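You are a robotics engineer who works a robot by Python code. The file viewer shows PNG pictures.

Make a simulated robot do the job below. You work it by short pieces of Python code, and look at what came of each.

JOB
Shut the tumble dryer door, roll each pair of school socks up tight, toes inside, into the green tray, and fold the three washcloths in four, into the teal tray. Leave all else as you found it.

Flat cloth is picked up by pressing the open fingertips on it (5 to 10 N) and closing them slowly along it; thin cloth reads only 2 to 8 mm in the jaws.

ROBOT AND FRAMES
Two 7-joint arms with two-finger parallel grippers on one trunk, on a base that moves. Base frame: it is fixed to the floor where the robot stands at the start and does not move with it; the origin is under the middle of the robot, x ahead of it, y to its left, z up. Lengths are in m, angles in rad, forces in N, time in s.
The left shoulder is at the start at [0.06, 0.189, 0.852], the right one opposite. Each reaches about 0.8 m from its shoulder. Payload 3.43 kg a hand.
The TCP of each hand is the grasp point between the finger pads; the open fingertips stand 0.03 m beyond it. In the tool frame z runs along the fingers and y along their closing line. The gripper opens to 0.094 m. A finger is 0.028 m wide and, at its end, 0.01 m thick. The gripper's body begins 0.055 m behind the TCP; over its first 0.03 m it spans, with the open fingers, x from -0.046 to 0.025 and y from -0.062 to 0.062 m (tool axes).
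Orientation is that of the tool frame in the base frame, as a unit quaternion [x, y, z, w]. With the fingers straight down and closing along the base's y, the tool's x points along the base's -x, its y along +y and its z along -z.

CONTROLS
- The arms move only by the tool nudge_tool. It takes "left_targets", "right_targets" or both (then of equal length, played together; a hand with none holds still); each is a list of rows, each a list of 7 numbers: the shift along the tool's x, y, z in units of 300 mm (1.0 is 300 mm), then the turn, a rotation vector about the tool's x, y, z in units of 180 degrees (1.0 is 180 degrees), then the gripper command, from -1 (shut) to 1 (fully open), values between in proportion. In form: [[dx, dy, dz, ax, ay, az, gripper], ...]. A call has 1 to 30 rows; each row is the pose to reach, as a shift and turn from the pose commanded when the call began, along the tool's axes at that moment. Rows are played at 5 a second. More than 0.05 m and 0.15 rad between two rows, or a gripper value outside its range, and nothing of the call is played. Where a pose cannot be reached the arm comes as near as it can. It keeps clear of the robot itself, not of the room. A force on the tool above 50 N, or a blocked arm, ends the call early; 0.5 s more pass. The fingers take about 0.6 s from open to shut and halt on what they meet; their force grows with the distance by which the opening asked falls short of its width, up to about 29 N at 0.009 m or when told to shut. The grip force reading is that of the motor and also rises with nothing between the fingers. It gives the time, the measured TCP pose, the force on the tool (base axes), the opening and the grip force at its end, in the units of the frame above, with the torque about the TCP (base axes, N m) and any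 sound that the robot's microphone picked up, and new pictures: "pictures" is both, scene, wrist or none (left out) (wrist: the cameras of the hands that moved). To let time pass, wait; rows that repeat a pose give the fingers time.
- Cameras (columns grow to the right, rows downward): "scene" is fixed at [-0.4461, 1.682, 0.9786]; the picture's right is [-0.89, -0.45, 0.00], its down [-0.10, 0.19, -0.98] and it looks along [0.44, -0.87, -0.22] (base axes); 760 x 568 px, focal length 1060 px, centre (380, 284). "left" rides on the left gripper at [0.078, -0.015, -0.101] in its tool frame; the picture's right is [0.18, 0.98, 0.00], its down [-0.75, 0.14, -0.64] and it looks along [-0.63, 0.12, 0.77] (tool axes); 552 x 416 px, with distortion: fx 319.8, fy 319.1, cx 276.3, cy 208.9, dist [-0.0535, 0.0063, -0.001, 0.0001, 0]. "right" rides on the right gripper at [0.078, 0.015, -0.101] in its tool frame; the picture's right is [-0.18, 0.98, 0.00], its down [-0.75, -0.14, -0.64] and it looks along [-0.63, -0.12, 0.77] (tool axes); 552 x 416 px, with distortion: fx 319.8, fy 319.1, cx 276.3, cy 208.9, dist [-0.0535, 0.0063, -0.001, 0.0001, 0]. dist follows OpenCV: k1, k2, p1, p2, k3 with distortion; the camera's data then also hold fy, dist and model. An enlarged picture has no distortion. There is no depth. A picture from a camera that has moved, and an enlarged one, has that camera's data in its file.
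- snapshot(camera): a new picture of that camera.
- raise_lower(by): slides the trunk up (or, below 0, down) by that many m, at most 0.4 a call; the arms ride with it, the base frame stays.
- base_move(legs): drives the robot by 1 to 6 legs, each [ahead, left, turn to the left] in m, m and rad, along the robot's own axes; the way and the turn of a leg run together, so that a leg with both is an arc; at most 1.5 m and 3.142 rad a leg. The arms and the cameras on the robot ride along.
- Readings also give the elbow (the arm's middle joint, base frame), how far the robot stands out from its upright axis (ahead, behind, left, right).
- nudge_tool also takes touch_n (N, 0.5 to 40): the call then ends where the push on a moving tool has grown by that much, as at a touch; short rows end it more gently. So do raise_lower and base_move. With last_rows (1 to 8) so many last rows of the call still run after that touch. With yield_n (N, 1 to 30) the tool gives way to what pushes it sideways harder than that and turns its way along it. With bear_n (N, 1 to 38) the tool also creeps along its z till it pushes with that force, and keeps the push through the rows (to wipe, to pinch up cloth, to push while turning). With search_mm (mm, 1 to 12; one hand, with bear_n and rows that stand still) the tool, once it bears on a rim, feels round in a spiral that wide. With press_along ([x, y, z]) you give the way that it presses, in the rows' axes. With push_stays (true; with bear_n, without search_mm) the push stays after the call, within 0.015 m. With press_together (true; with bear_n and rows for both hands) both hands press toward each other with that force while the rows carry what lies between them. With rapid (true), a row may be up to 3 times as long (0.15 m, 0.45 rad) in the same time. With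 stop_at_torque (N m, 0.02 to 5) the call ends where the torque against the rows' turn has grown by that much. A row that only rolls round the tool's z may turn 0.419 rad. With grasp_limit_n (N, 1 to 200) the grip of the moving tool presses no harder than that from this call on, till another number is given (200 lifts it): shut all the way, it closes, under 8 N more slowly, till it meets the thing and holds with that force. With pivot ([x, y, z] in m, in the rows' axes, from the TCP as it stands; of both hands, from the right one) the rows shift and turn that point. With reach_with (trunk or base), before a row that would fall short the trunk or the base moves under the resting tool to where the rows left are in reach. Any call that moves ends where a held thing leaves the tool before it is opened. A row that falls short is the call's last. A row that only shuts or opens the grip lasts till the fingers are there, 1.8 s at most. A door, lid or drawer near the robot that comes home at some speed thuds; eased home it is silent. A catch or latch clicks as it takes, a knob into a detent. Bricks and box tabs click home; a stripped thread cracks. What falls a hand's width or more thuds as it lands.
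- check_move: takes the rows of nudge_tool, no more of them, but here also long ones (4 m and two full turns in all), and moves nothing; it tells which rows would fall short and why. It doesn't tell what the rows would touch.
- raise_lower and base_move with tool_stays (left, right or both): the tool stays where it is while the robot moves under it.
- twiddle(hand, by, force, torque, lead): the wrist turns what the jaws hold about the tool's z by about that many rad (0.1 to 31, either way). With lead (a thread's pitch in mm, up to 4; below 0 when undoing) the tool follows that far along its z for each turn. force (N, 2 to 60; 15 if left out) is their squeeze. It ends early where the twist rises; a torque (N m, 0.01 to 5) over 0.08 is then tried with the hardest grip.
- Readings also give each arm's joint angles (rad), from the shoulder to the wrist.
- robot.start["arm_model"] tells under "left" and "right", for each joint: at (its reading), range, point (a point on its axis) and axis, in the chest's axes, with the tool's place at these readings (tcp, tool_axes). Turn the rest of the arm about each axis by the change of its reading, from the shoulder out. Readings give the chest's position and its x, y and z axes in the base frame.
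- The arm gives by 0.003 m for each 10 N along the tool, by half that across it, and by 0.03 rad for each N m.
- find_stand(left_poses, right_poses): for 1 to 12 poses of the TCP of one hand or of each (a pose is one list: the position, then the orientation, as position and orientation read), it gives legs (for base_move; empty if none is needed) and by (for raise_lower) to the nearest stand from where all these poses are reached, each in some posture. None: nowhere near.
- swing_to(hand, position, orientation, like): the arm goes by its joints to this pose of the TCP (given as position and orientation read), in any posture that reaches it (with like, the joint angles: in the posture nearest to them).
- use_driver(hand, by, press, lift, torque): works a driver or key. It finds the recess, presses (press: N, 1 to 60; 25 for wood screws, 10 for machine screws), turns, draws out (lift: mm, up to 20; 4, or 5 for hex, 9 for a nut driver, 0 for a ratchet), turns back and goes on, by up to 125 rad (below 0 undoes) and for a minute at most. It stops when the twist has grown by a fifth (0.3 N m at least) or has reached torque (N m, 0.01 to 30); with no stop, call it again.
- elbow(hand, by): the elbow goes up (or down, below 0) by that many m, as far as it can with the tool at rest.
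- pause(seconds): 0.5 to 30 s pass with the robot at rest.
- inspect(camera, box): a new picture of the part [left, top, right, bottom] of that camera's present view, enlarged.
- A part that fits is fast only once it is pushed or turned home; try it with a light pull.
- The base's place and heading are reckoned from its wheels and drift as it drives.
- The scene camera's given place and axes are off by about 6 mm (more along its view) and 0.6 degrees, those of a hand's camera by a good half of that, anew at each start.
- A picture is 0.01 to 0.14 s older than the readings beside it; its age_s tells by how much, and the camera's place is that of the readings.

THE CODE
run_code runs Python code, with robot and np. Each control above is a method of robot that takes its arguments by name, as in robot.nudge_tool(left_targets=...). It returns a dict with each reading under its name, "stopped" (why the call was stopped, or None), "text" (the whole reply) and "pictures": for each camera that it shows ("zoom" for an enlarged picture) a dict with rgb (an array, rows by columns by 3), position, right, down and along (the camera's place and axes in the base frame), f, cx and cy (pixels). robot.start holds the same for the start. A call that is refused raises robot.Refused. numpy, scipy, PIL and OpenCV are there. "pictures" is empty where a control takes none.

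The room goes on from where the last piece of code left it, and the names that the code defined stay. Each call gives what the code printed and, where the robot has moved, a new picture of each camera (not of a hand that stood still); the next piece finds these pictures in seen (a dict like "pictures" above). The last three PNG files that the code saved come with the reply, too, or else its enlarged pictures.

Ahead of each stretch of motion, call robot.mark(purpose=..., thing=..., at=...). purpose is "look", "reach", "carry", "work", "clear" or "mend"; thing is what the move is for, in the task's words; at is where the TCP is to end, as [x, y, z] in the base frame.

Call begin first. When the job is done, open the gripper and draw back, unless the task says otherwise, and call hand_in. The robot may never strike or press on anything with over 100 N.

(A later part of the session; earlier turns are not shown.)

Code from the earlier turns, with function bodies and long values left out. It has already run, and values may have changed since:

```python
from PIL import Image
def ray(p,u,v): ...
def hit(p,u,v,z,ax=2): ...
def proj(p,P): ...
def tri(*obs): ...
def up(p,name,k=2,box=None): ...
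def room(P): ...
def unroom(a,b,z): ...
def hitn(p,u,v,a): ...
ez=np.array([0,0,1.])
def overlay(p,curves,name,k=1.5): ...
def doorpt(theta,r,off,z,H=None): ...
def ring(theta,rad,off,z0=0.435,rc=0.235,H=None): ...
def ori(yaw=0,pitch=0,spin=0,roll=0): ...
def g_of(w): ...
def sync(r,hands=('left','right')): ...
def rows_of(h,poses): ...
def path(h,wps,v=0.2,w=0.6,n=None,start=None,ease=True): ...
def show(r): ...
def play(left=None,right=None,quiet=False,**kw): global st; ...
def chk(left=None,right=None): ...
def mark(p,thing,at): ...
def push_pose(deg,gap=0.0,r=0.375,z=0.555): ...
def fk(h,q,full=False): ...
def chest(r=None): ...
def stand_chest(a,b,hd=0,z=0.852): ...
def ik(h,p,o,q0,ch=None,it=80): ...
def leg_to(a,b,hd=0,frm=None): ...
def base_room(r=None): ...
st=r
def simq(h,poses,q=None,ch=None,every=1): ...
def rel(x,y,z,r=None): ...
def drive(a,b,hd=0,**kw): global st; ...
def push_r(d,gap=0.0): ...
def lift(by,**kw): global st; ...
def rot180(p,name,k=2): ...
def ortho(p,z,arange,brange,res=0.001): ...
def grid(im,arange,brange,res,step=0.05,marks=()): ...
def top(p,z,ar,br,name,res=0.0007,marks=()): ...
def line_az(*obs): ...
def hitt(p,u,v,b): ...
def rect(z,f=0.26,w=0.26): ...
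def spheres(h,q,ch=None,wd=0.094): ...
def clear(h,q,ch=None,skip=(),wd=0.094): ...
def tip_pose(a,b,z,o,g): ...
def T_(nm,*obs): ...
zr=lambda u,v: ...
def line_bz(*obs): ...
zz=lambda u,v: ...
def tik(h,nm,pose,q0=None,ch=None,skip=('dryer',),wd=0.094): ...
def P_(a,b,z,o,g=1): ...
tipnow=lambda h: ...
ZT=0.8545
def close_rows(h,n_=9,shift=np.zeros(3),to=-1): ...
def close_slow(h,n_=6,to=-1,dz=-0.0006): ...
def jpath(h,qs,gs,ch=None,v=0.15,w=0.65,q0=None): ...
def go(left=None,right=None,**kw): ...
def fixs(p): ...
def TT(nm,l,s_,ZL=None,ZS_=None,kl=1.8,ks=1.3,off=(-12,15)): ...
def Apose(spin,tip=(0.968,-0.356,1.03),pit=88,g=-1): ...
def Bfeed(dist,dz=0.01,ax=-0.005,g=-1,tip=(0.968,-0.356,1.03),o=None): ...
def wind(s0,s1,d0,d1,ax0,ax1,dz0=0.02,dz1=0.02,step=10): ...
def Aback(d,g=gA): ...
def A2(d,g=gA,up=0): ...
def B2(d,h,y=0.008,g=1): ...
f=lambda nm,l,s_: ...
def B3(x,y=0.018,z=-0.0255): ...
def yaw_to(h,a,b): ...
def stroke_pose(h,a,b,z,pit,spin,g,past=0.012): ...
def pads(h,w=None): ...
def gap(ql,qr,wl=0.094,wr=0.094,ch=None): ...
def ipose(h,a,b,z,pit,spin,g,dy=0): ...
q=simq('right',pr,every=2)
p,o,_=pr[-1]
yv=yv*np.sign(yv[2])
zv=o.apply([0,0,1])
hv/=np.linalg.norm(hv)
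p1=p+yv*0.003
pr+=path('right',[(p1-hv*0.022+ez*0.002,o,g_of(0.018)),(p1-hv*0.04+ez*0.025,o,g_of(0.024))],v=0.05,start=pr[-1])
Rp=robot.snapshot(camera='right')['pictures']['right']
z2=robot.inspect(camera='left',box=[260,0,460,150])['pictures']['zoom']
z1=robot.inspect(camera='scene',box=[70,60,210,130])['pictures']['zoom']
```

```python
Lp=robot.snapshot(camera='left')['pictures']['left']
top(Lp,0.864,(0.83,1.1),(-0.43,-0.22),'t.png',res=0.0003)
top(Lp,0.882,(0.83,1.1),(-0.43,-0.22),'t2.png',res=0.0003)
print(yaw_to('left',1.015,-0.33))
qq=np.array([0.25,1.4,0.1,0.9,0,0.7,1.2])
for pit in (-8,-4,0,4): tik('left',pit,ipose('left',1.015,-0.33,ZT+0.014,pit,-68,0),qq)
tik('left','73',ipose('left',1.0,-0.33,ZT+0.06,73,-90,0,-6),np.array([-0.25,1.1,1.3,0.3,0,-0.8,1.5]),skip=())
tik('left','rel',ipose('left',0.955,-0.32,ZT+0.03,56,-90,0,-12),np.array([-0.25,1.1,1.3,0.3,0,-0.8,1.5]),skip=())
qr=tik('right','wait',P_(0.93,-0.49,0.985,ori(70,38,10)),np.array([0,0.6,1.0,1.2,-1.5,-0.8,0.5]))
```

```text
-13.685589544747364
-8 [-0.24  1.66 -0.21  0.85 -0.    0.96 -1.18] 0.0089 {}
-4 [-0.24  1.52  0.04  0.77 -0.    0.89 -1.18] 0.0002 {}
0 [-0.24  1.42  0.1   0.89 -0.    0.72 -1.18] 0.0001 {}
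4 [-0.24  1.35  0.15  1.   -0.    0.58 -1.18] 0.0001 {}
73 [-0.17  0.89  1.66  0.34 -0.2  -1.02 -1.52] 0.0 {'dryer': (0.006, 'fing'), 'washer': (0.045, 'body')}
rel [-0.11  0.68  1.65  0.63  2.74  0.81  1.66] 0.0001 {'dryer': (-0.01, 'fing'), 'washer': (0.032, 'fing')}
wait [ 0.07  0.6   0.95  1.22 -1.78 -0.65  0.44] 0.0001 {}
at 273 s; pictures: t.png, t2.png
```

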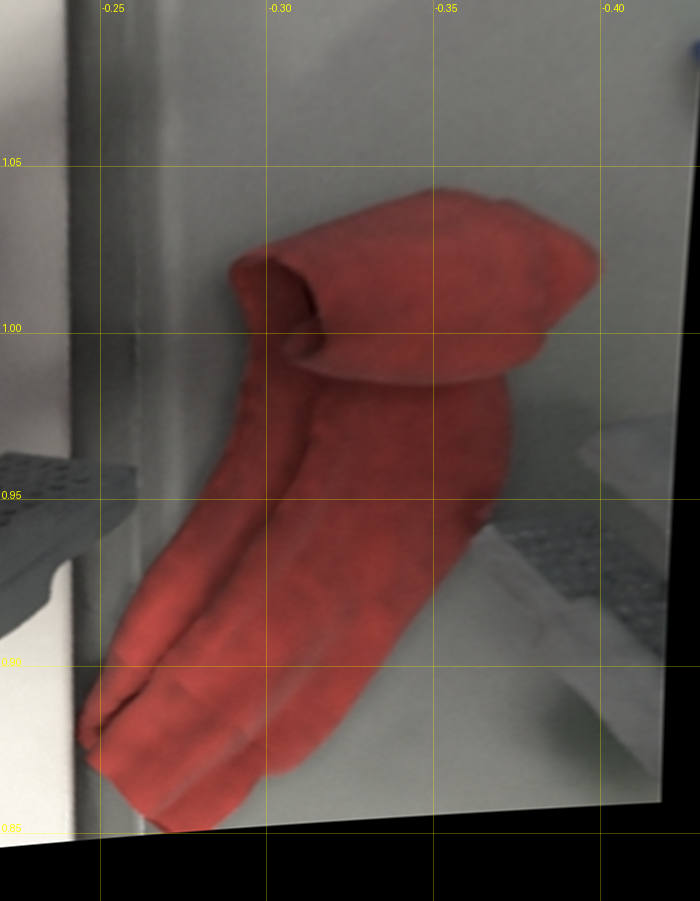

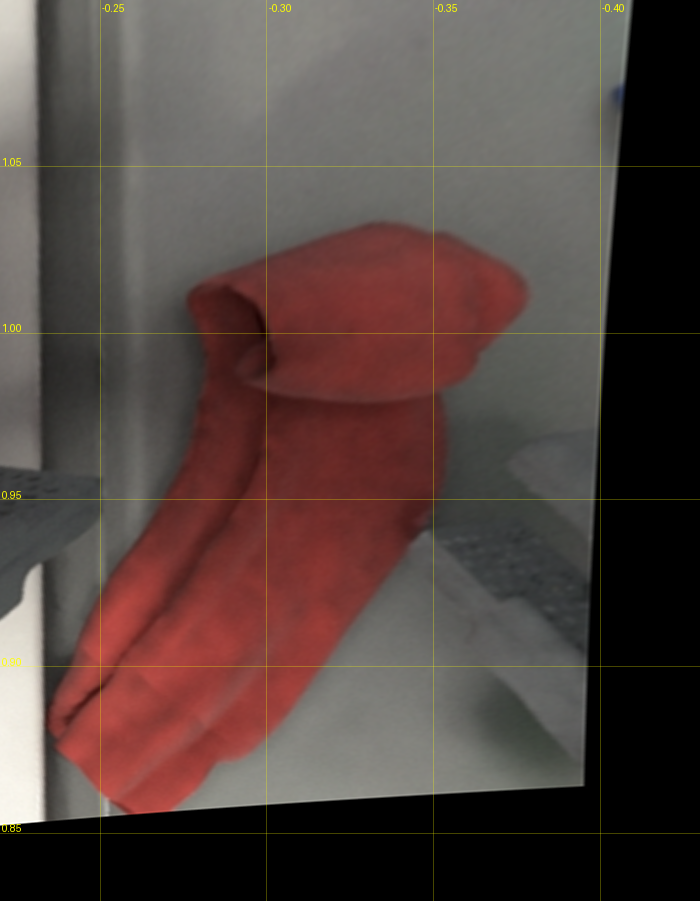

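```python
CAM={'left':(np.array([0.078,-0.015,-0.101]),np.array([0.18,0.98,0]),np.array([-0.75,0.14,-0.64]),np.array([-0.63,0.12,0.77])),'right':(np.array([0.078,0.015,-0.101]),np.array([-0.18,0.98,0]),np.array([-0.75,-0.14,-0.64]),np.array([-0.63,-0.12,0.77]))}
def vproj(h,pose,abz):
    c,rr,dd,aa=CAM[h];x=pose[1].inv().apply(unroom(*abz)-pose[0])-c
    return np.round([276+320*(x@rr)/(x@aa),209+320*(x@dd)/(x@aa),np.linalg.norm(x)*1000])
ql=tik('left','grip',ipose('left',1.017,-0.338,ZT+0.014,-3,106,0),np.array([-0.24,1.4,0.1,0.9,0,0.7,1.8]))
ql2=tik('left','73',ipose('left',0.99,-0.335,ZT+0.06,73,90,0,-6),np.array([-0.25,1.1,1.3,0.3,0,-0.8,1.5]))
ql3=tik('left','73b',ipose('left',0.9,-0.31,ZT+0.06,73,90,0,-6),np.array([-0.25,1.1,1.3,0.3,0,-0.8,1.5]))
for pose in [P_(0.90,-0.545,0.97,ori(55,45,30)),P_(0.92,-0.545,0.96,ori(60,42,25)),P_(0.88,-0.53,0.98,ori(45,50,30)),P_(0.9,-0.54,0.96,ori(50,55,60))]:
    qr=tik('right','wait',pose,np.array([0,0.6,1.0,1.2,-1.5,-0.8,0.5]))
    print(gap(ql,qr),gap(ql2,qr),gap(ql3,qr),vproj('right',pose,(1.02,-0.35,0.87)),vproj('right',pose,(0.88,-0.3,0.87)))
```

```text
grip [-0.26  1.52  0.03  0.77 -0.    0.87  1.85] 0.0 {}
73 [-0.18  0.87  1.65  0.41 -0.2  -1.06  1.61] 0.0 {'washer': (0.037, 'body')}
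73b [-0.14  0.78  1.65  0.86 -0.21 -1.42  1.54] 0.0001 {'washer': (0.032, 'body')}
wait [ 0.26  0.46  1.27  1.17 -1.47 -0.73 -0.19] 0.0 {'shelf': (0.048, 'wrist')}
(0.122, 'cam', 'fing') (0.128, 'cam', 'fing') (0.178, 'cam', 'fing') [260. 136. 374.] [388. 164. 382.]
wait [ 0.24  0.59  1.13  1.13 -1.62 -0.7   0.01] 0.0001 {'shelf': (0.048, 'wrist')}
(0.112, 'cam', 'fing') (0.133, 'cam', 'fing') (0.189, 'cam', 'fing') [262. 153. 363.] [393. 175. 380.]
wait [ 0.22  0.29  1.48  1.23 -1.12 -0.8  -0.36] 0.0001 {}
(0.132, 'cam', 'fing') (0.102, 'cam', 'fing') (0.148, 'cam', 'fing') [281. 112. 375.] [419. 137. 364.]
wait [ 0.3   0.48  1.49  0.97 -1.32 -0.89 -0.8 ] 0.0 {'shelf': (0.046, 'wrist')}
(0.113, 'cam', 'fing') (0.144, 'cam', 'fing') (0.189, 'cam', 'body') [256. 108. 363.] [354. 195. 380.]
at 273 s; pictures: none, as the robot has not moved
```

```python
g=g_of(0.046)
pr=path('right',[P_(0.91,-0.44,0.965,ori(25,53,65),0),P_(0.88,-0.53,0.98,ori(45,50,30),1)],v=0.16,w=0.6)
pl=path('left',[ipose('left',0.995,-0.245,0.935,45,125,0.5),ipose('left',1.01,-0.29,0.925,22,114,0.2),ipose('left',1.018,-0.336,0.903,-3,106,g)],v=0.14,w=0.65)
def sim2(pl,pr,every=2):
    q=np.array(st['left_joint angles']);qr=np.array(st['right_joint angles']);N=max(len(pl or []),len(pr or []));e=er=0
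    for i in range(N):
        if pl: x=pl[min(i,len(pl)-1)];q,e=ik('left',x[0],x[1],q)
        if pr: y=pr[min(i,len(pr)-1)];qr,er=ik('right',y[0],y[1],qr)
        if i%every==0 or i==N-1: print(i,np.round(q,2),round(e,3),np.round(qr,2),round(er,3),gap(q,qr),clear('left',q,skip=('dryer','washer')),clear('right',qr,skip=('dryer','washer')))
sim2(pl,pr);chk(left=pl,right=pr)
```

```text
0 [ 0.45  0.97  0.79  1.03 -1.62 -1.06  2.97] 0.0 [-0.61  0.56  1.61  0.67  0.55 -0.68 -1.68] 0.0 (0.145, 'fing', 'body') {} {}
2 [ 0.38  0.83  0.92  1.13 -1.37 -0.92  2.83] 0.0 [-0.41  0.36  1.65  0.91  0.09 -0.71 -1.3 ] 0.0 (0.177, 'fing', 'fing') {} {}
4 [ 0.25  0.68  1.07  1.18 -0.99 -0.77  2.65] 0.0 [-0.14  0.24  1.65  1.09 -0.44 -0.74 -0.89] 0.0 (0.2, 'fing', 'fing') {} {}
6 [ 0.05  0.55  1.22  1.16 -0.41 -0.62  2.4 ] 0.0 [ 0.08  0.24  1.54  1.21 -0.85 -0.77 -0.57] 0.0 (0.213, 'body', 'fing') {} {}
8 [-0.11  0.54  1.2   1.12 -0.01 -0.39  2.14] 0.0 [ 0.22  0.31  1.44  1.26 -1.11 -0.81 -0.37] 0.0 (0.207, 'body', 'fing') {} {}
10 [-0.16  0.65  1.01  1.02 -0.03  0.    2.06] 0.0 [ 0.22  0.31  1.44  1.26 -1.11 -0.81 -0.37] 0.0 (0.184, 'cam', 'fing') {} {}
12 [-0.2   0.82  0.82  0.9   0.    0.36  1.95] 0.0 [ 0.22  0.31  1.44  1.26 -1.11 -0.81 -0.37] 0.0 (0.165, 'cam', 'fing') {} {}
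14 [-0.23  1.03  0.63  0.74  0.    0.66  1.9 ] 0.0 [ 0.22  0.31  1.44  1.26 -1.11 -0.81 -0.37] 0.0 (0.15, 'cam', 'fing') {} {}
16 [-0.25  1.28  0.4   0.56 -0.    0.95  1.85] 0.0 [ 0.22  0.31  1.44  1.26 -1.11 -0.81 -0.37] 0.0 (0.139, 'cam', 'fing') {} {}
every row is in reach
at 273 s; pictures: scene
```

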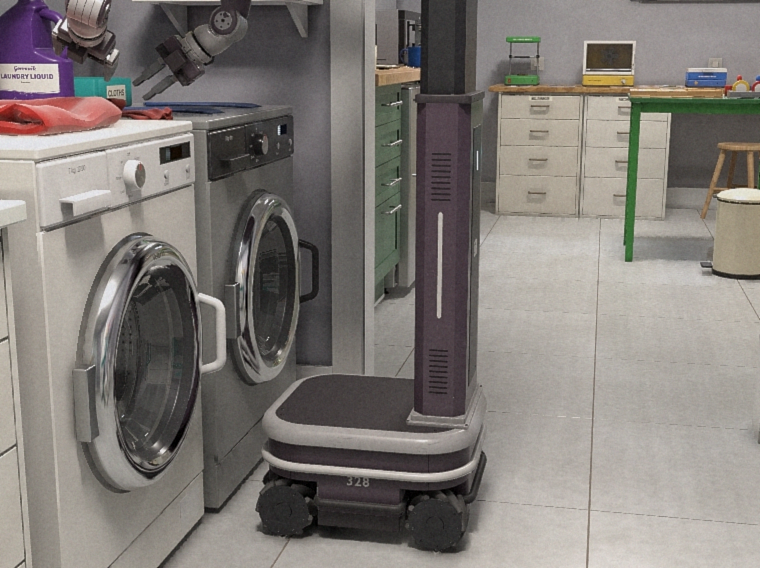

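```python
mark('reach','red socks',pl[-1][0])
r=play(left=pl,right=pr)
def look(hand='left',obs='right',ctr=None,sz=75):
    global Lp,Rp,zo,zs_
    Lp=robot.snapshot(camera='left')['pictures']['left'];Rp=robot.snapshot(camera='right')['pictures']['right']
    P={'left':Lp,'right':Rp};up(P[hand],'h.png',1.8)
    c=tipnow(hand) if ctr is None else np.array(ctr)
    u,v=proj(P[obs],unroom(c[0],c[1],0.875))[:2]
    u=float(np.clip(u,sz*1.33,552-sz*1.33));v=float(np.clip(v,sz,416-sz))
    zo=robot.inspect(camera=obs,box=[int(u-sz*1.33),int(v-sz),int(u+sz*1.33),int(v+sz)])['pictures']['zoom'];up(zo,'o.png',1.8)
    zs_=robot.inspect(camera='scene',box=[80,65,220,135])['pictures']['zoom'];up(zs_,'s.png',1.3)
    print('tip',tipnow(hand))
look()
```

```text
t=277.9 stopped=None
 left: room[ 1.0188 -0.3351  0.9326] F[-0.1  0.   0.4] w=0.0471 gf=0.0 q[-0.25  1.27  0.34  0.68  0.01  0.9   1.85]
 right: room[ 0.881  -0.5311  0.9764] F[-1.3 -0.4 -0.6] w=0.0939 gf=0.0 q[ 0.22  0.32  1.44  1.25 -1.12 -0.81 -0.36]
 | left joints allow a turn about the tool's z of: [4.712, -1.047] | right joints allow a turn about the tool's z of: [3.665, -2.793]
Traceback (most recent call last):
  File "code112", line 13, in <module>
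    look()
    ~~~~^^
  File "code112", line 8, in look
    u,v=proj(P[obs],unroom(c[0],c[1],0.875))[:2]
    ^^^
ValueError: not enough values to unpack (expected 2, got 1)
at 278 s; pictures: scene, right, left, h.png
```

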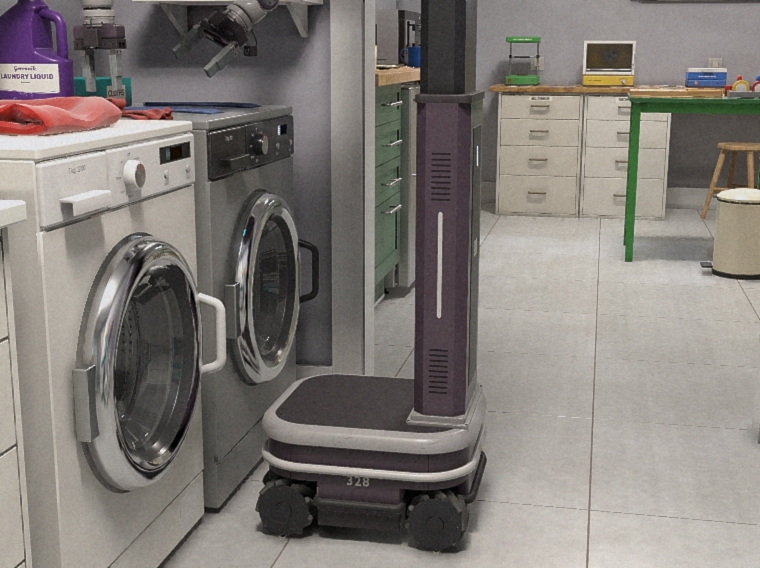

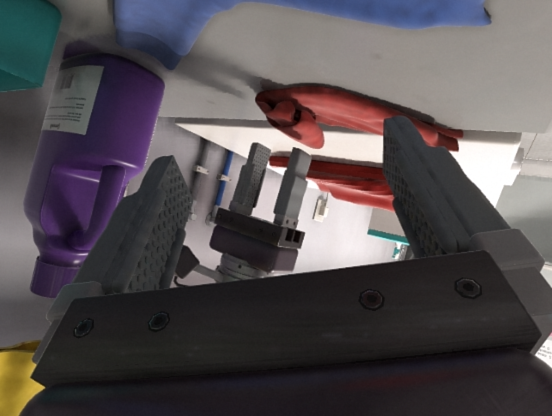

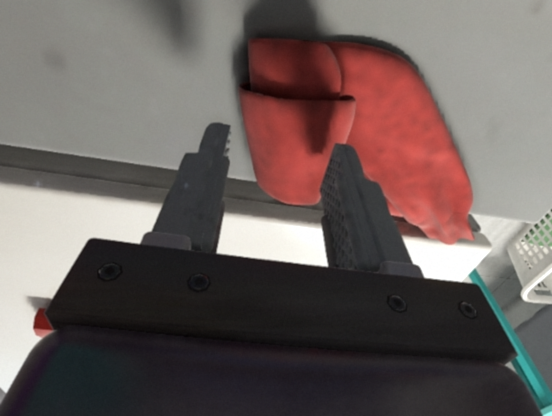

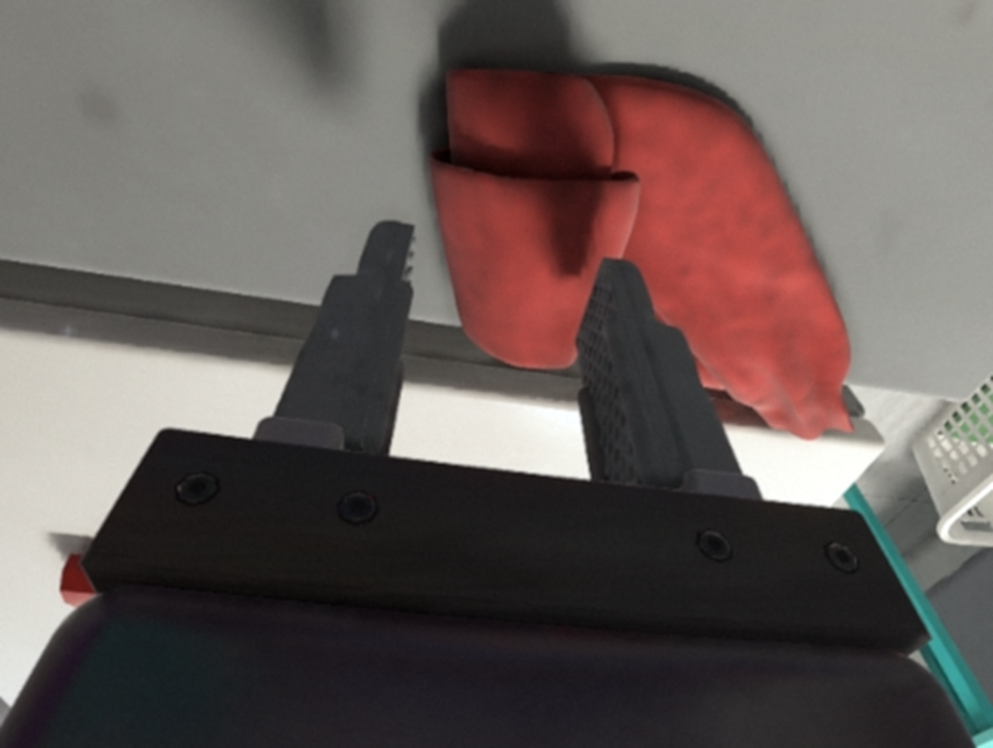

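```python
def look(hand='left',obs='right',ctr=None,sz=60,rot=True):
    global Lp,Rp,zo,zs_
    Lp=robot.snapshot(camera='left')['pictures']['left'];Rp=robot.snapshot(camera='right')['pictures']['right']
    P={'left':Lp,'right':Rp};up(P[hand],'h.png',1.8)
    c=tipnow(hand) if ctr is None else np.array(ctr)
    u,v=np.ravel(proj(P[obs],unroom(c[0],c[1],0.875)))[:2]
    u=float(np.clip(u,sz*1.33,552-sz*1.33));v=float(np.clip(v,sz,416-sz))
    zo=robot.inspect(camera=obs,box=[int(u-sz*1.33),int(v-sz),int(u+sz*1.33),int(v+sz)])['pictures']['zoom']
    im=Image.fromarray(zo['rgb'].astype(np.uint8));im=im.resize((int(im.width*1.8),int(im.height*1.8)),Image.LANCZOS)
    (im.rotate(180) if rot else im).save('o.png')
    zs_=robot.inspect(camera='scene',box=[80,65,220,135])['pictures']['zoom'];up(zs_,'s.png',1.3)
    print('tip',tipnow(hand))
look()
for nm,(u,v),z in [('back outer R',(432,153),0.872),('front outer R',(638,180),0.882),('back inner R',(448,70),0.872),('front inner R',(612,130),0.872),('back L',(463,330),0.875),('left end',(540,368),0.88),('front mid',(615,265),0.882)]:
    print(nm,room(hit(Lp,u/1.8,v/1.8,z)))
```

```text
tip [ 1.0174 -0.3349  0.9026]
back outer R [ 1.0386 -0.355   0.872 ]
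front outer R [ 0.9826 -0.3628  0.882 ]
back inner R [ 1.0378 -0.377   0.872 ]
front inner R [ 0.9912 -0.3714  0.872 ]
back L [ 1.0195 -0.2986  0.875 ]
left end [ 0.9907 -0.291   0.88  ]
front mid [ 0.9797 -0.3362  0.882 ]
at 278 s; pictures: h.png, o.png, s.png
```

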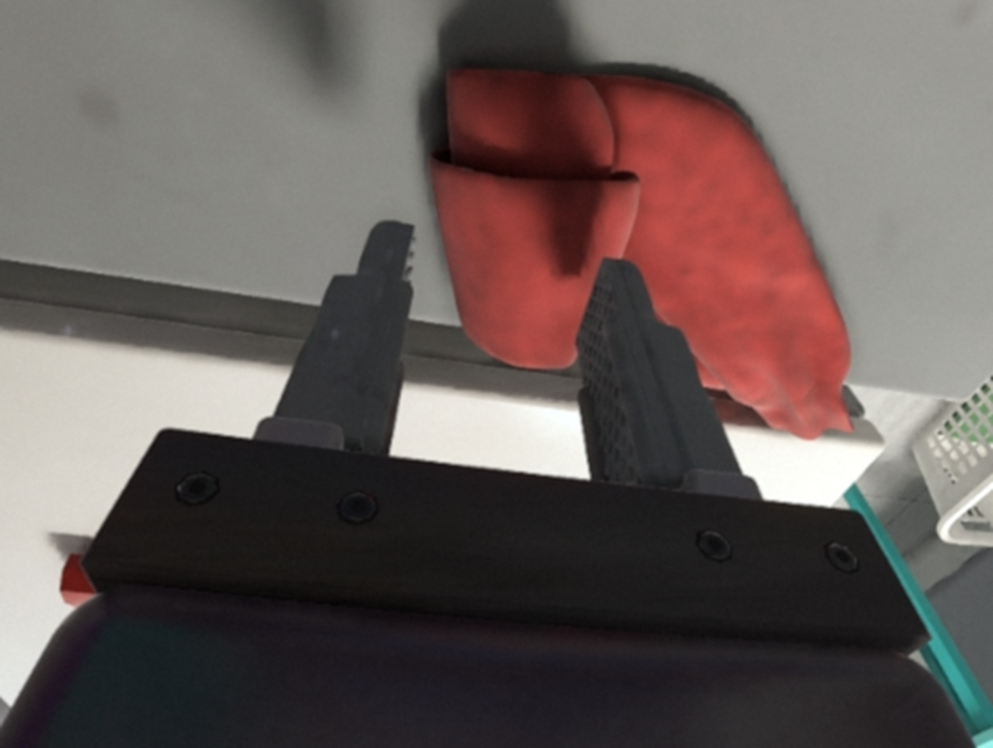

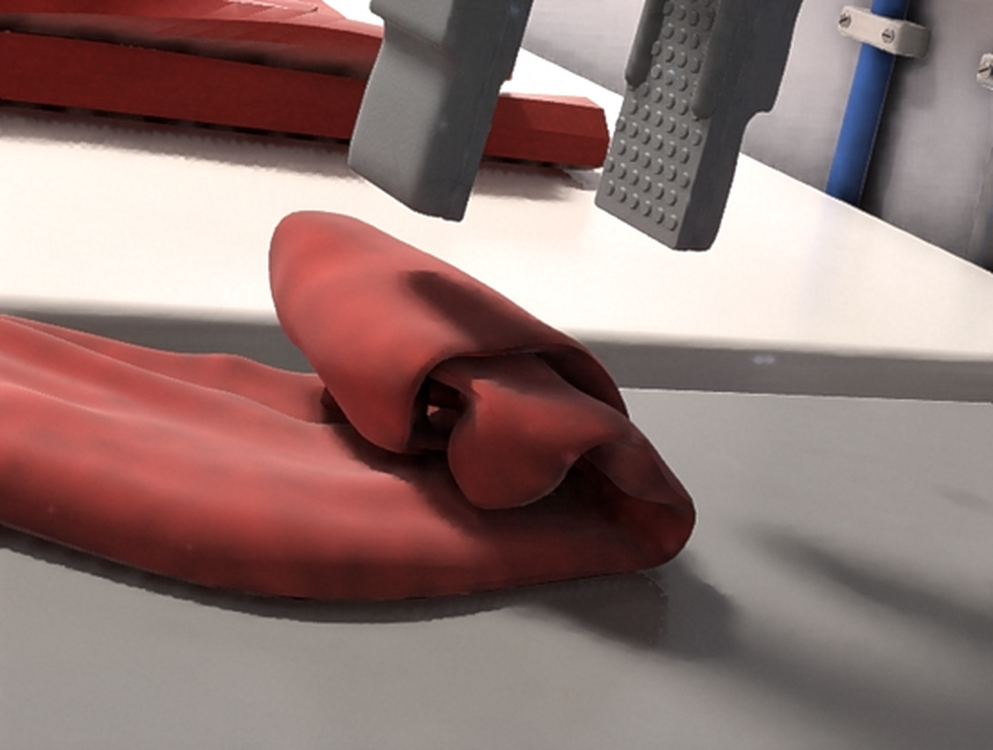

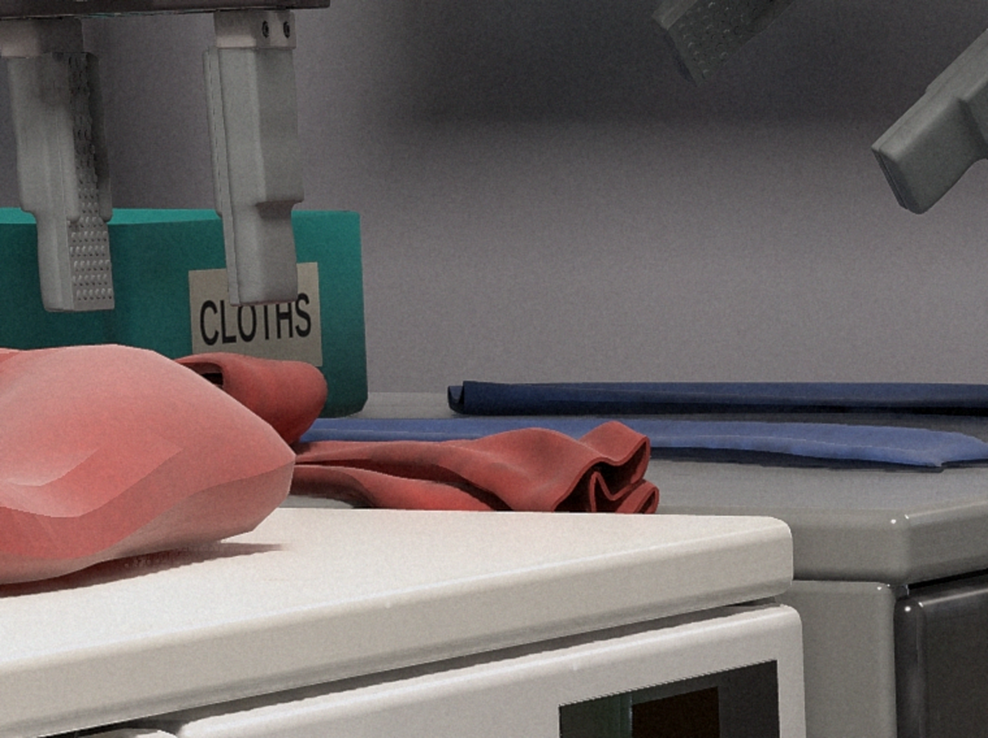

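```python
g=g_of(0.036)
pl=path('left',[ipose('left',1.028,-0.337,0.885,-2,111,g),ipose('left',1.028,-0.337,ZT+0.0085,-2,112,g)],v=0.045)
e=ipose('left',1.014,-0.339,ZT+0.008,-2,112,-1);s=pl[-1]
pl+=[(s[0]+(e[0]-s[0])*u,s[1],g+(-1-g)*u) for u in (0.25,0.5,0.75,1,1)]
mark('reach','red socks',pl[-1][0])
r=go(left=pl,grasp_limit_n=14)
look()
```

```text
t=280.6 stopped=None
 left: room[ 1.0142 -0.339   0.8934] F[0.4 0.  2.9] w=0.0054 gf=13.2 q[-0.26  1.39  0.26  0.69  0.01  0.83  1.96]
 right: room[ 0.8809 -0.5309  0.9764] F[-1.2 -0.2 -0.3] w=0.0939 gf=0.0 q[ 0.22  0.31  1.43  1.28 -1.12 -0.81 -0.36]
 | left joints allow a turn about the tool's z of: [4.887, -1.047]
tip [ 1.0132 -0.3389  0.8634]
at 281 s; pictures: scene, left, h.png, o.png, s.png
```

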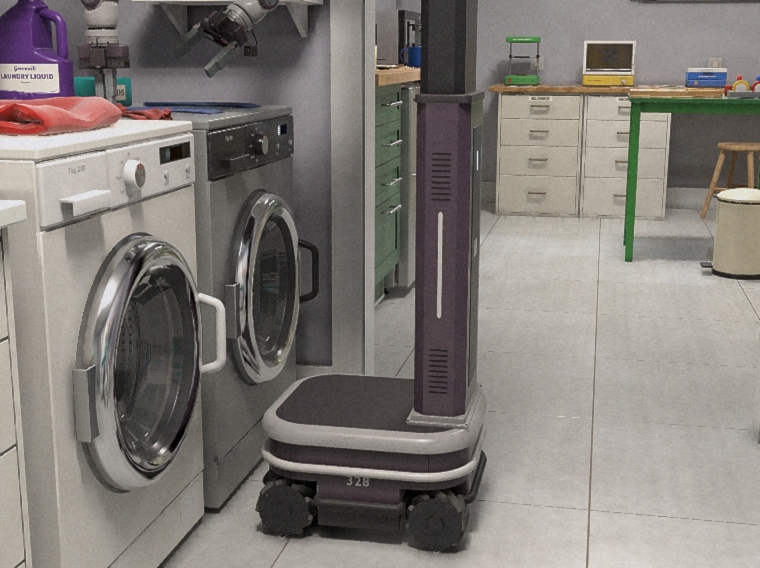

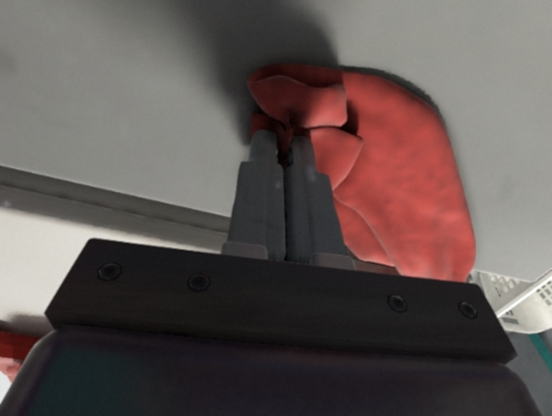

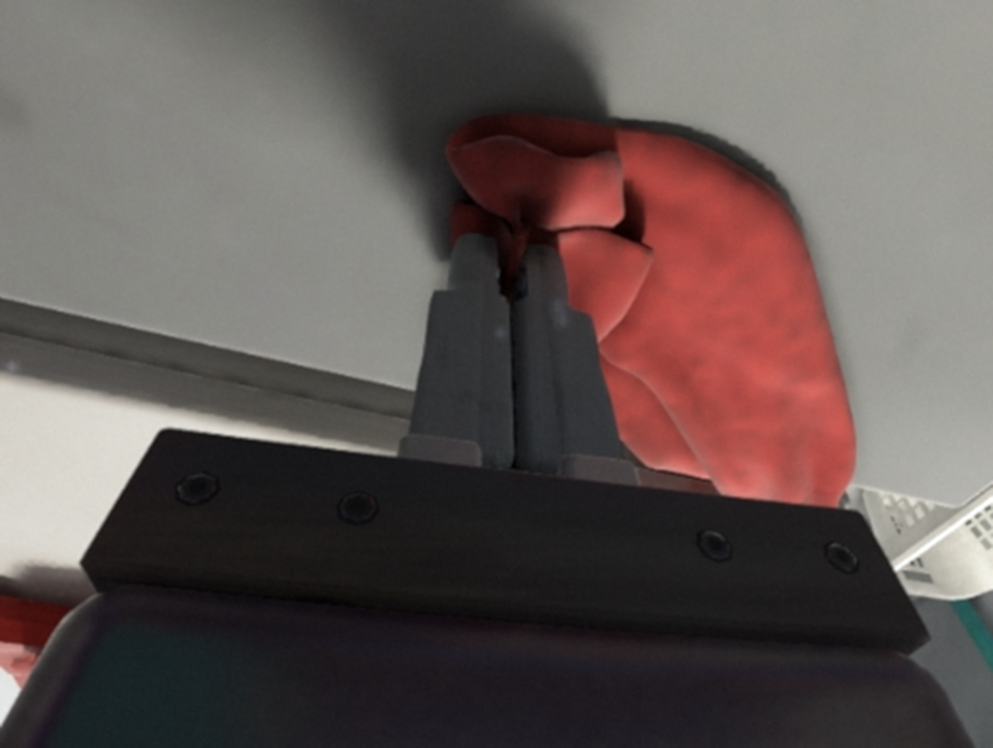

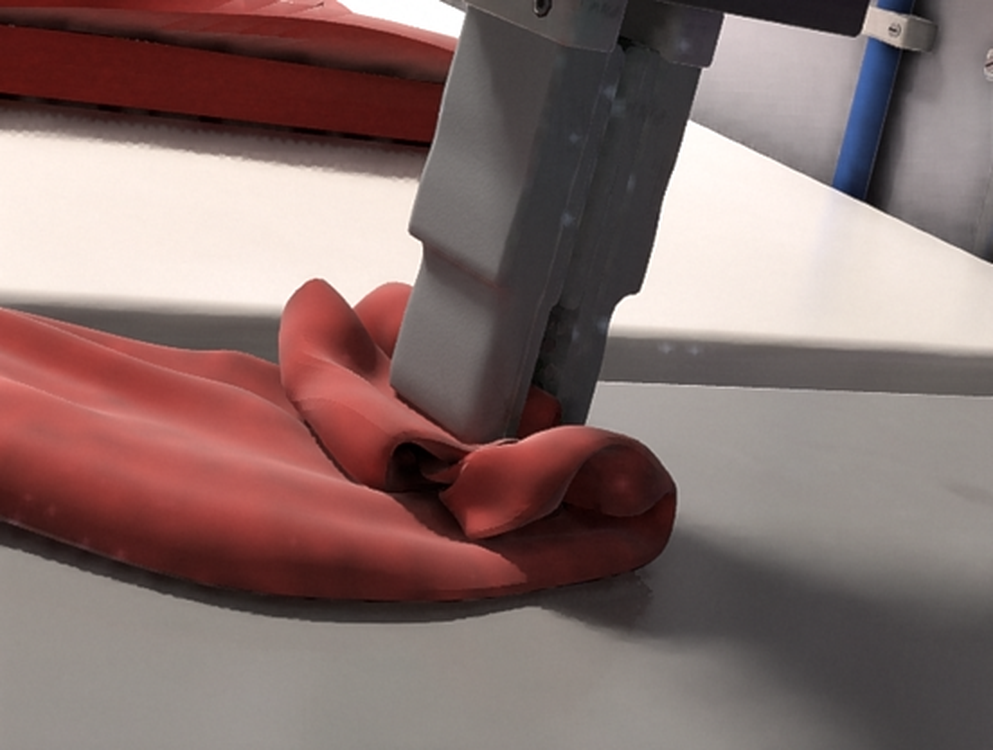

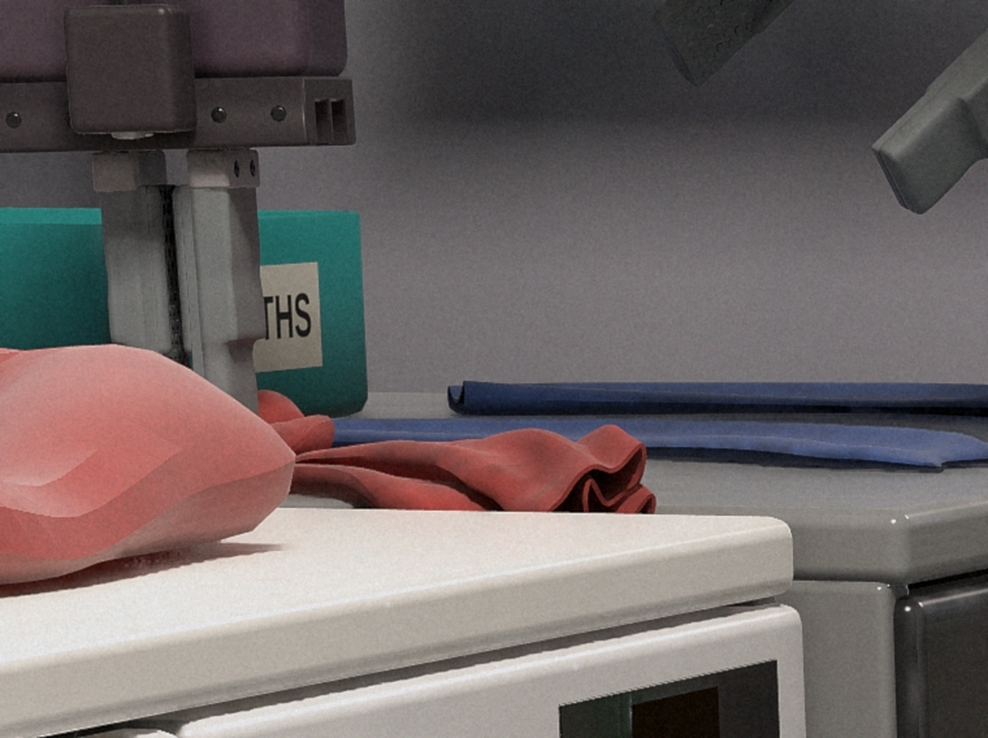

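```python
pl=path('left',[ipose('left',1.012,-0.339,ZT+0.035,16,108,-1),ipose('left',1.005,-0.339,ZT+0.05,42,100,-1),ipose('left',0.995,-0.339,ZT+0.056,72,92,-1)],v=0.06,w=0.6)
sim2(pl,None,3)
mark('work','red socks',pl[-1][0])
r=go(left=pl)
look()
```

```text
0 [-0.26  1.28  0.35  0.79 -0.    0.69  1.95] 0.0 [ 0.22  0.31  1.43  1.28 -1.12 -0.81 -0.36] 0 (0.131, 'cam', 'fing') {} {}
3 [-0.26  0.98  0.6   1.06 -0.01  0.19  1.89] 0.0 [ 0.22  0.31  1.43  1.28 -1.12 -0.81 -0.36] 0 (0.119, 'cam', 'fing') {} {}
6 [-0.26  0.63  1.3   0.81  0.02 -0.27  1.75] 0.0 [ 0.22  0.31  1.43  1.28 -1.12 -0.81 -0.36] 0 (0.116, 'cam', 'fing') {} {}
9 [-0.27  0.69  1.47  0.75  0.02 -0.79  1.66] 0.0 [ 0.22  0.31  1.43  1.28 -1.12 -0.81 -0.36] 0 (0.094, 'cam', 'fing') {} {}
12 [-0.27  0.88  1.51  0.61  0.   -1.1   1.61] 0.0 [ 0.22  0.31  1.43  1.28 -1.12 -0.81 -0.36] 0 (0.086, 'cam', 'fing') {} {}
t=284.1 stopped=None
 left: room[ 0.9665 -0.3301  0.9199] F[0.3 0.  1.8] w=0.0045 gf=13.9 q[-0.27  0.95  1.25  0.9   0.   -1.23  1.61]
 right: room[ 0.8811 -0.5308  0.9763] F[-1.5 -0.2 -1.1] w=0.0939 gf=0.1 q[ 0.22  0.3   1.45  1.25 -1.12 -0.81 -0.35]
 | left joints allow a turn about the tool's z of: [4.538, -1.396]
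tip [ 0.994  -0.3376  0.9107]
at 284 s; pictures: scene, left, h.png, o.png, s.png
```

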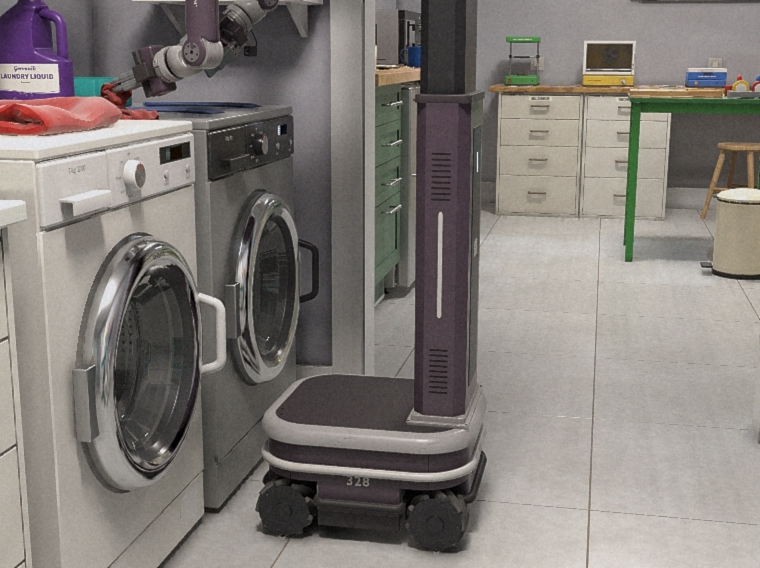

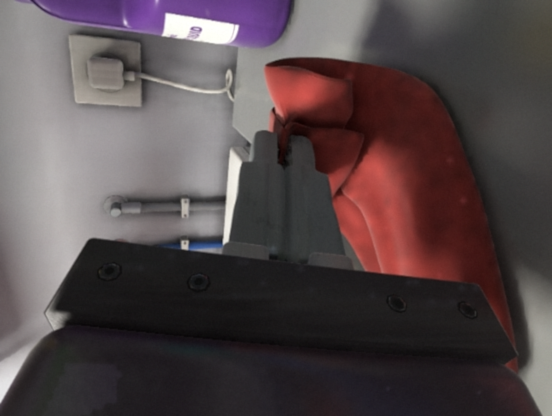

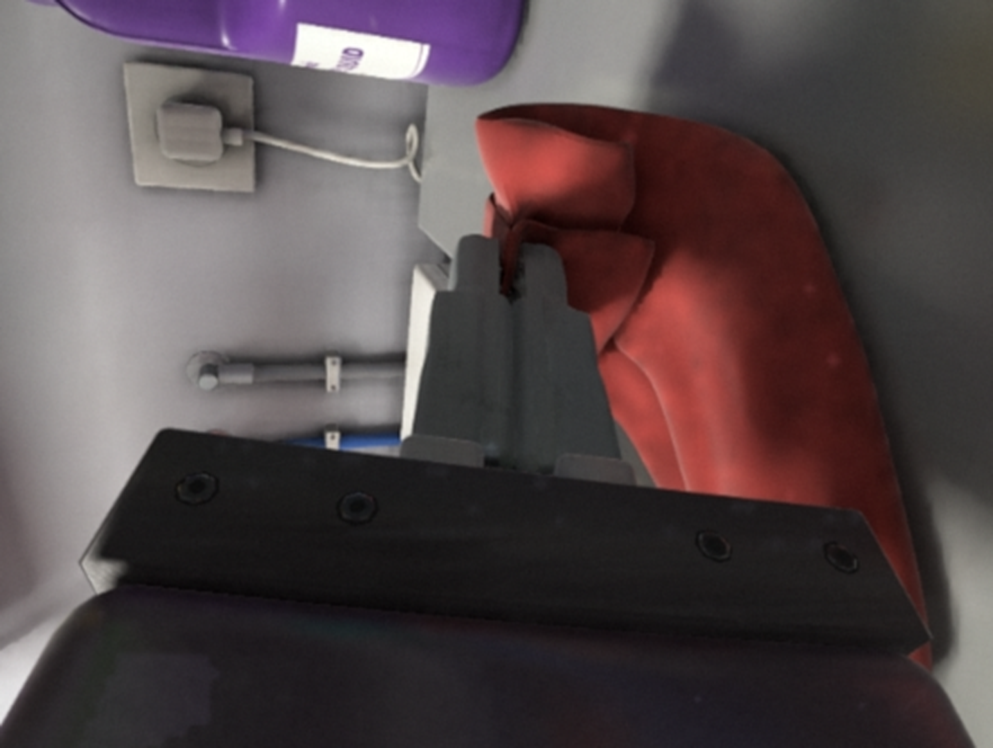

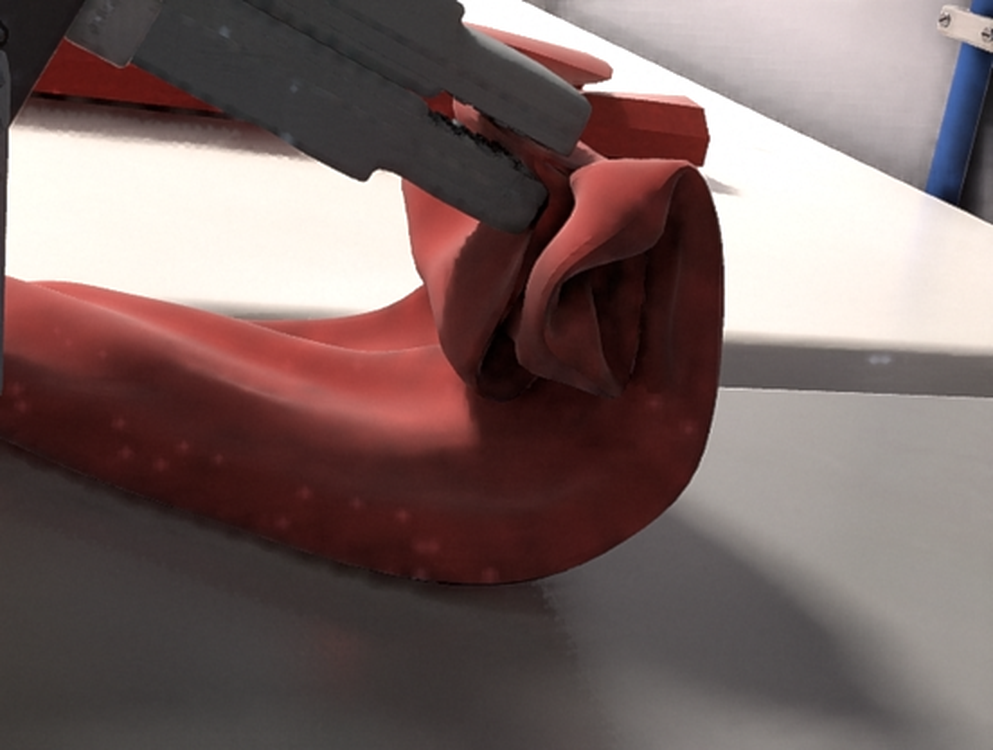

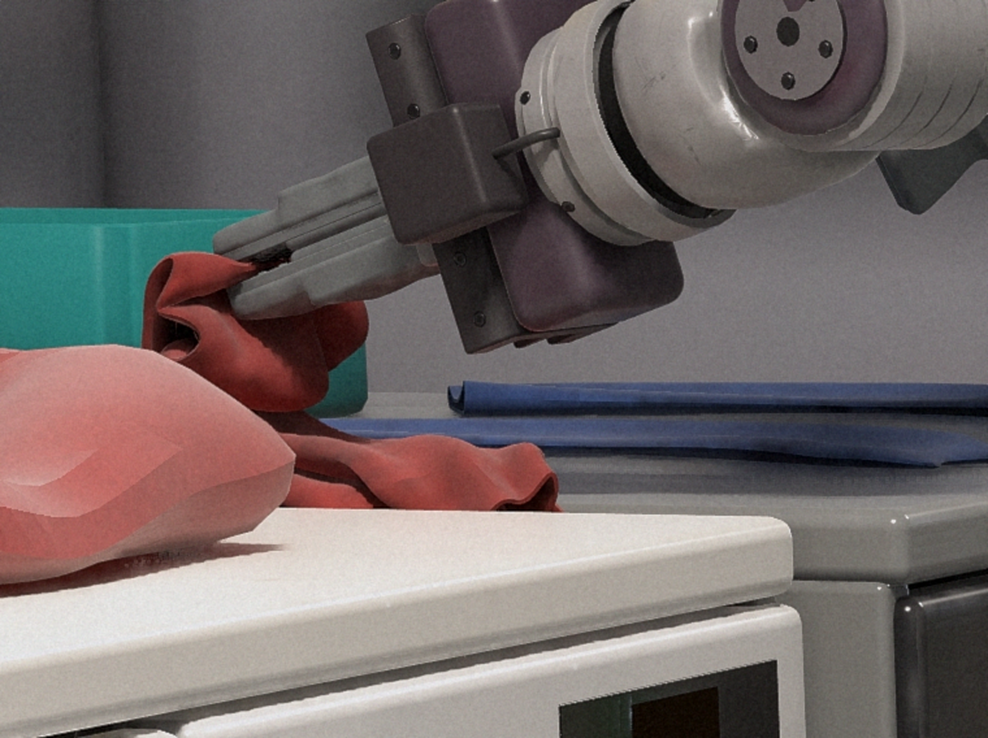

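```python
im=Image.fromarray(Rp['rgb'].astype(np.uint8)).rotate(180).resize((1104,832),Image.LANCZOS);im.save('r.png')
top(Lp,0.864,(0.83,1.1),(-0.43,-0.2),'t.png',res=0.0004)
top(Rp,0.864,(0.83,1.1),(-0.43,-0.2),'t2.png',res=0.0004)
```

```text
at 284 s; pictures: r.png, t.png, t2.png
```

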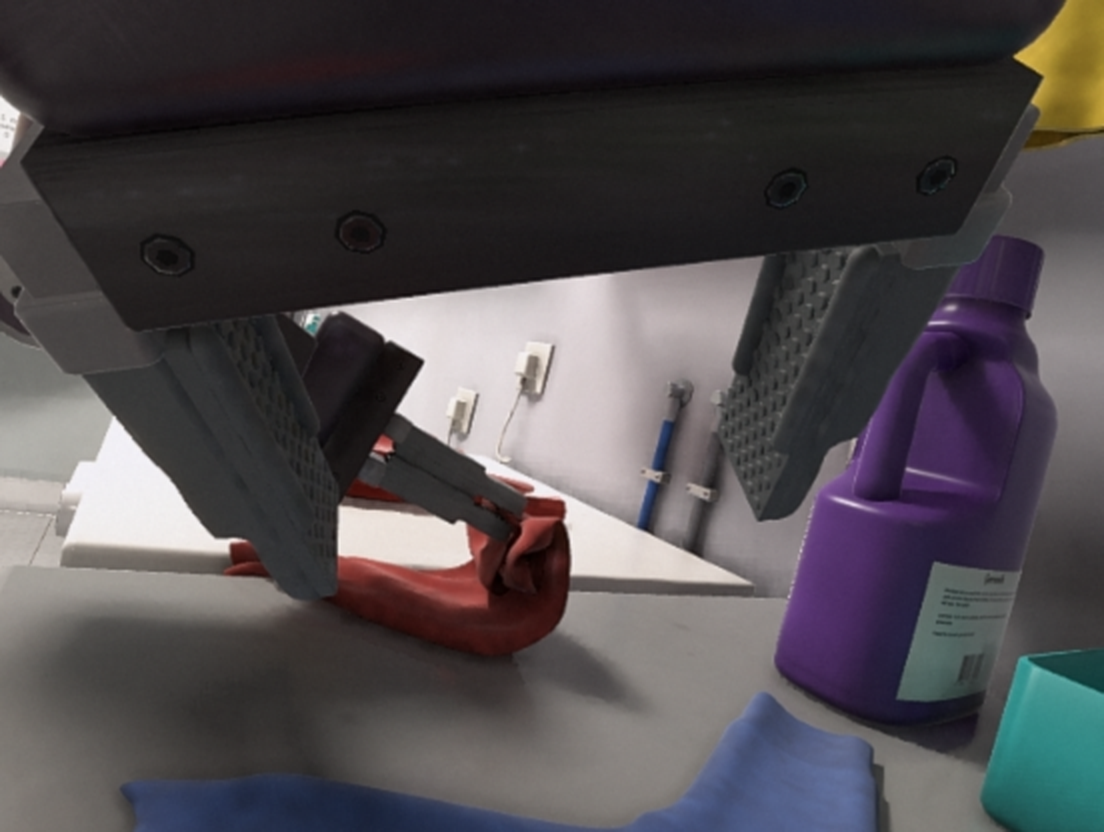

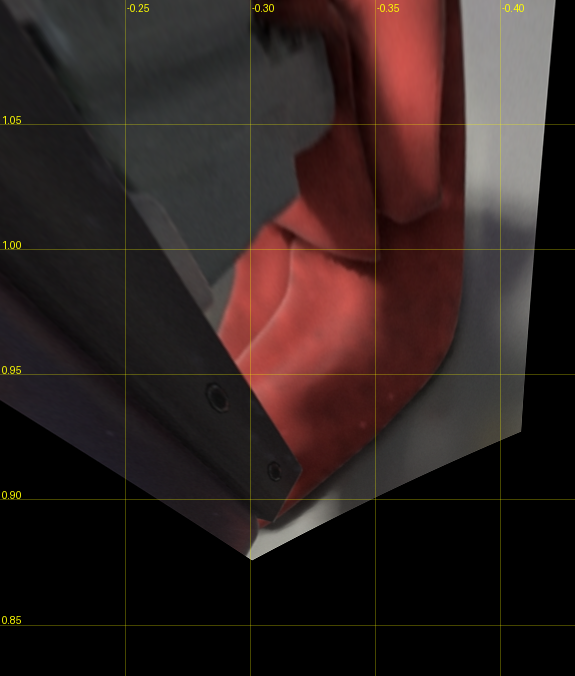

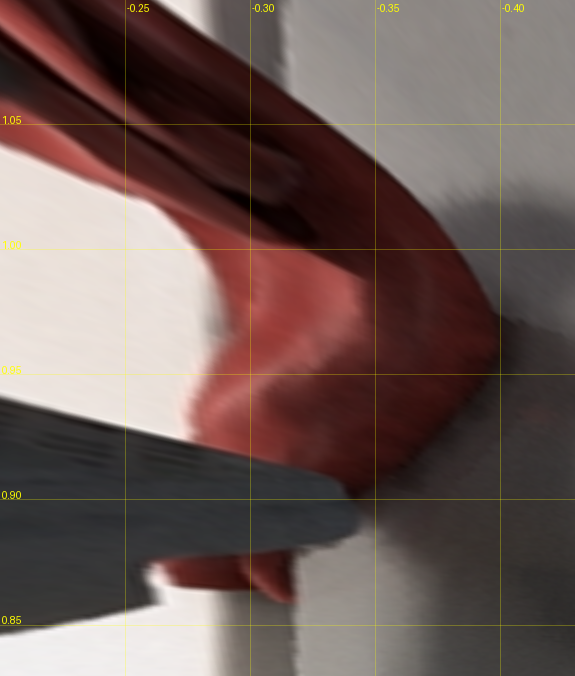

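```python
pl=path('left',[tip_pose(1.008,-0.358,ZT+0.054,ori(-26,70,91),-1),tip_pose(1.02,-0.376,ZT+0.054,ori(-38,70,90),-1)],v=0.05,w=0.4)
sim2(pl,None,3)
mark('work','red socks',pl[-1][0])
r=go(left=pl)
look()
top(Lp,0.864,(0.83,1.1),(-0.46,-0.2),'t.png',res=0.0004)
```

```text
0 [-0.25  0.97  1.23  0.89 -0.07 -1.2   1.6 ] 0.0 [ 0.22  0.3   1.45  1.25 -1.12 -0.81 -0.35] 0 (0.087, 'cam', 'fing') {} {}
3 [-0.14  1.01  1.14  0.85 -0.43 -1.09  1.64] 0.0 [ 0.22  0.3   1.45  1.25 -1.12 -0.81 -0.35] 0 (0.1, 'cam', 'fing') {} {}
5 [-0.1   1.06  1.08  0.81 -0.61 -1.06  1.69] 0.0 [ 0.22  0.3   1.45  1.25 -1.12 -0.81 -0.35] 0 (0.109, 'cam', 'fing') {} {}
t=285.7 stopped=None
 left: room[ 0.9972 -0.3568  0.9186] F[ 0.4 -0.5  1.4] w=0.0045 gf=13.8 q[-0.1   1.05  1.08  0.82 -0.61 -1.08  1.69]
 right: room[ 0.8811 -0.5306  0.9764] F[-1.5  0.  -0.8] w=0.0939 gf=0.0 q[ 0.22  0.3   1.45  1.25 -1.12 -0.81 -0.35]
 | left joints allow a turn about the tool's z of: [4.887, -1.396]
tip [ 1.0194 -0.3742  0.9085]
at 286 s; pictures: scene, left, o.png, s.png, t.png
```

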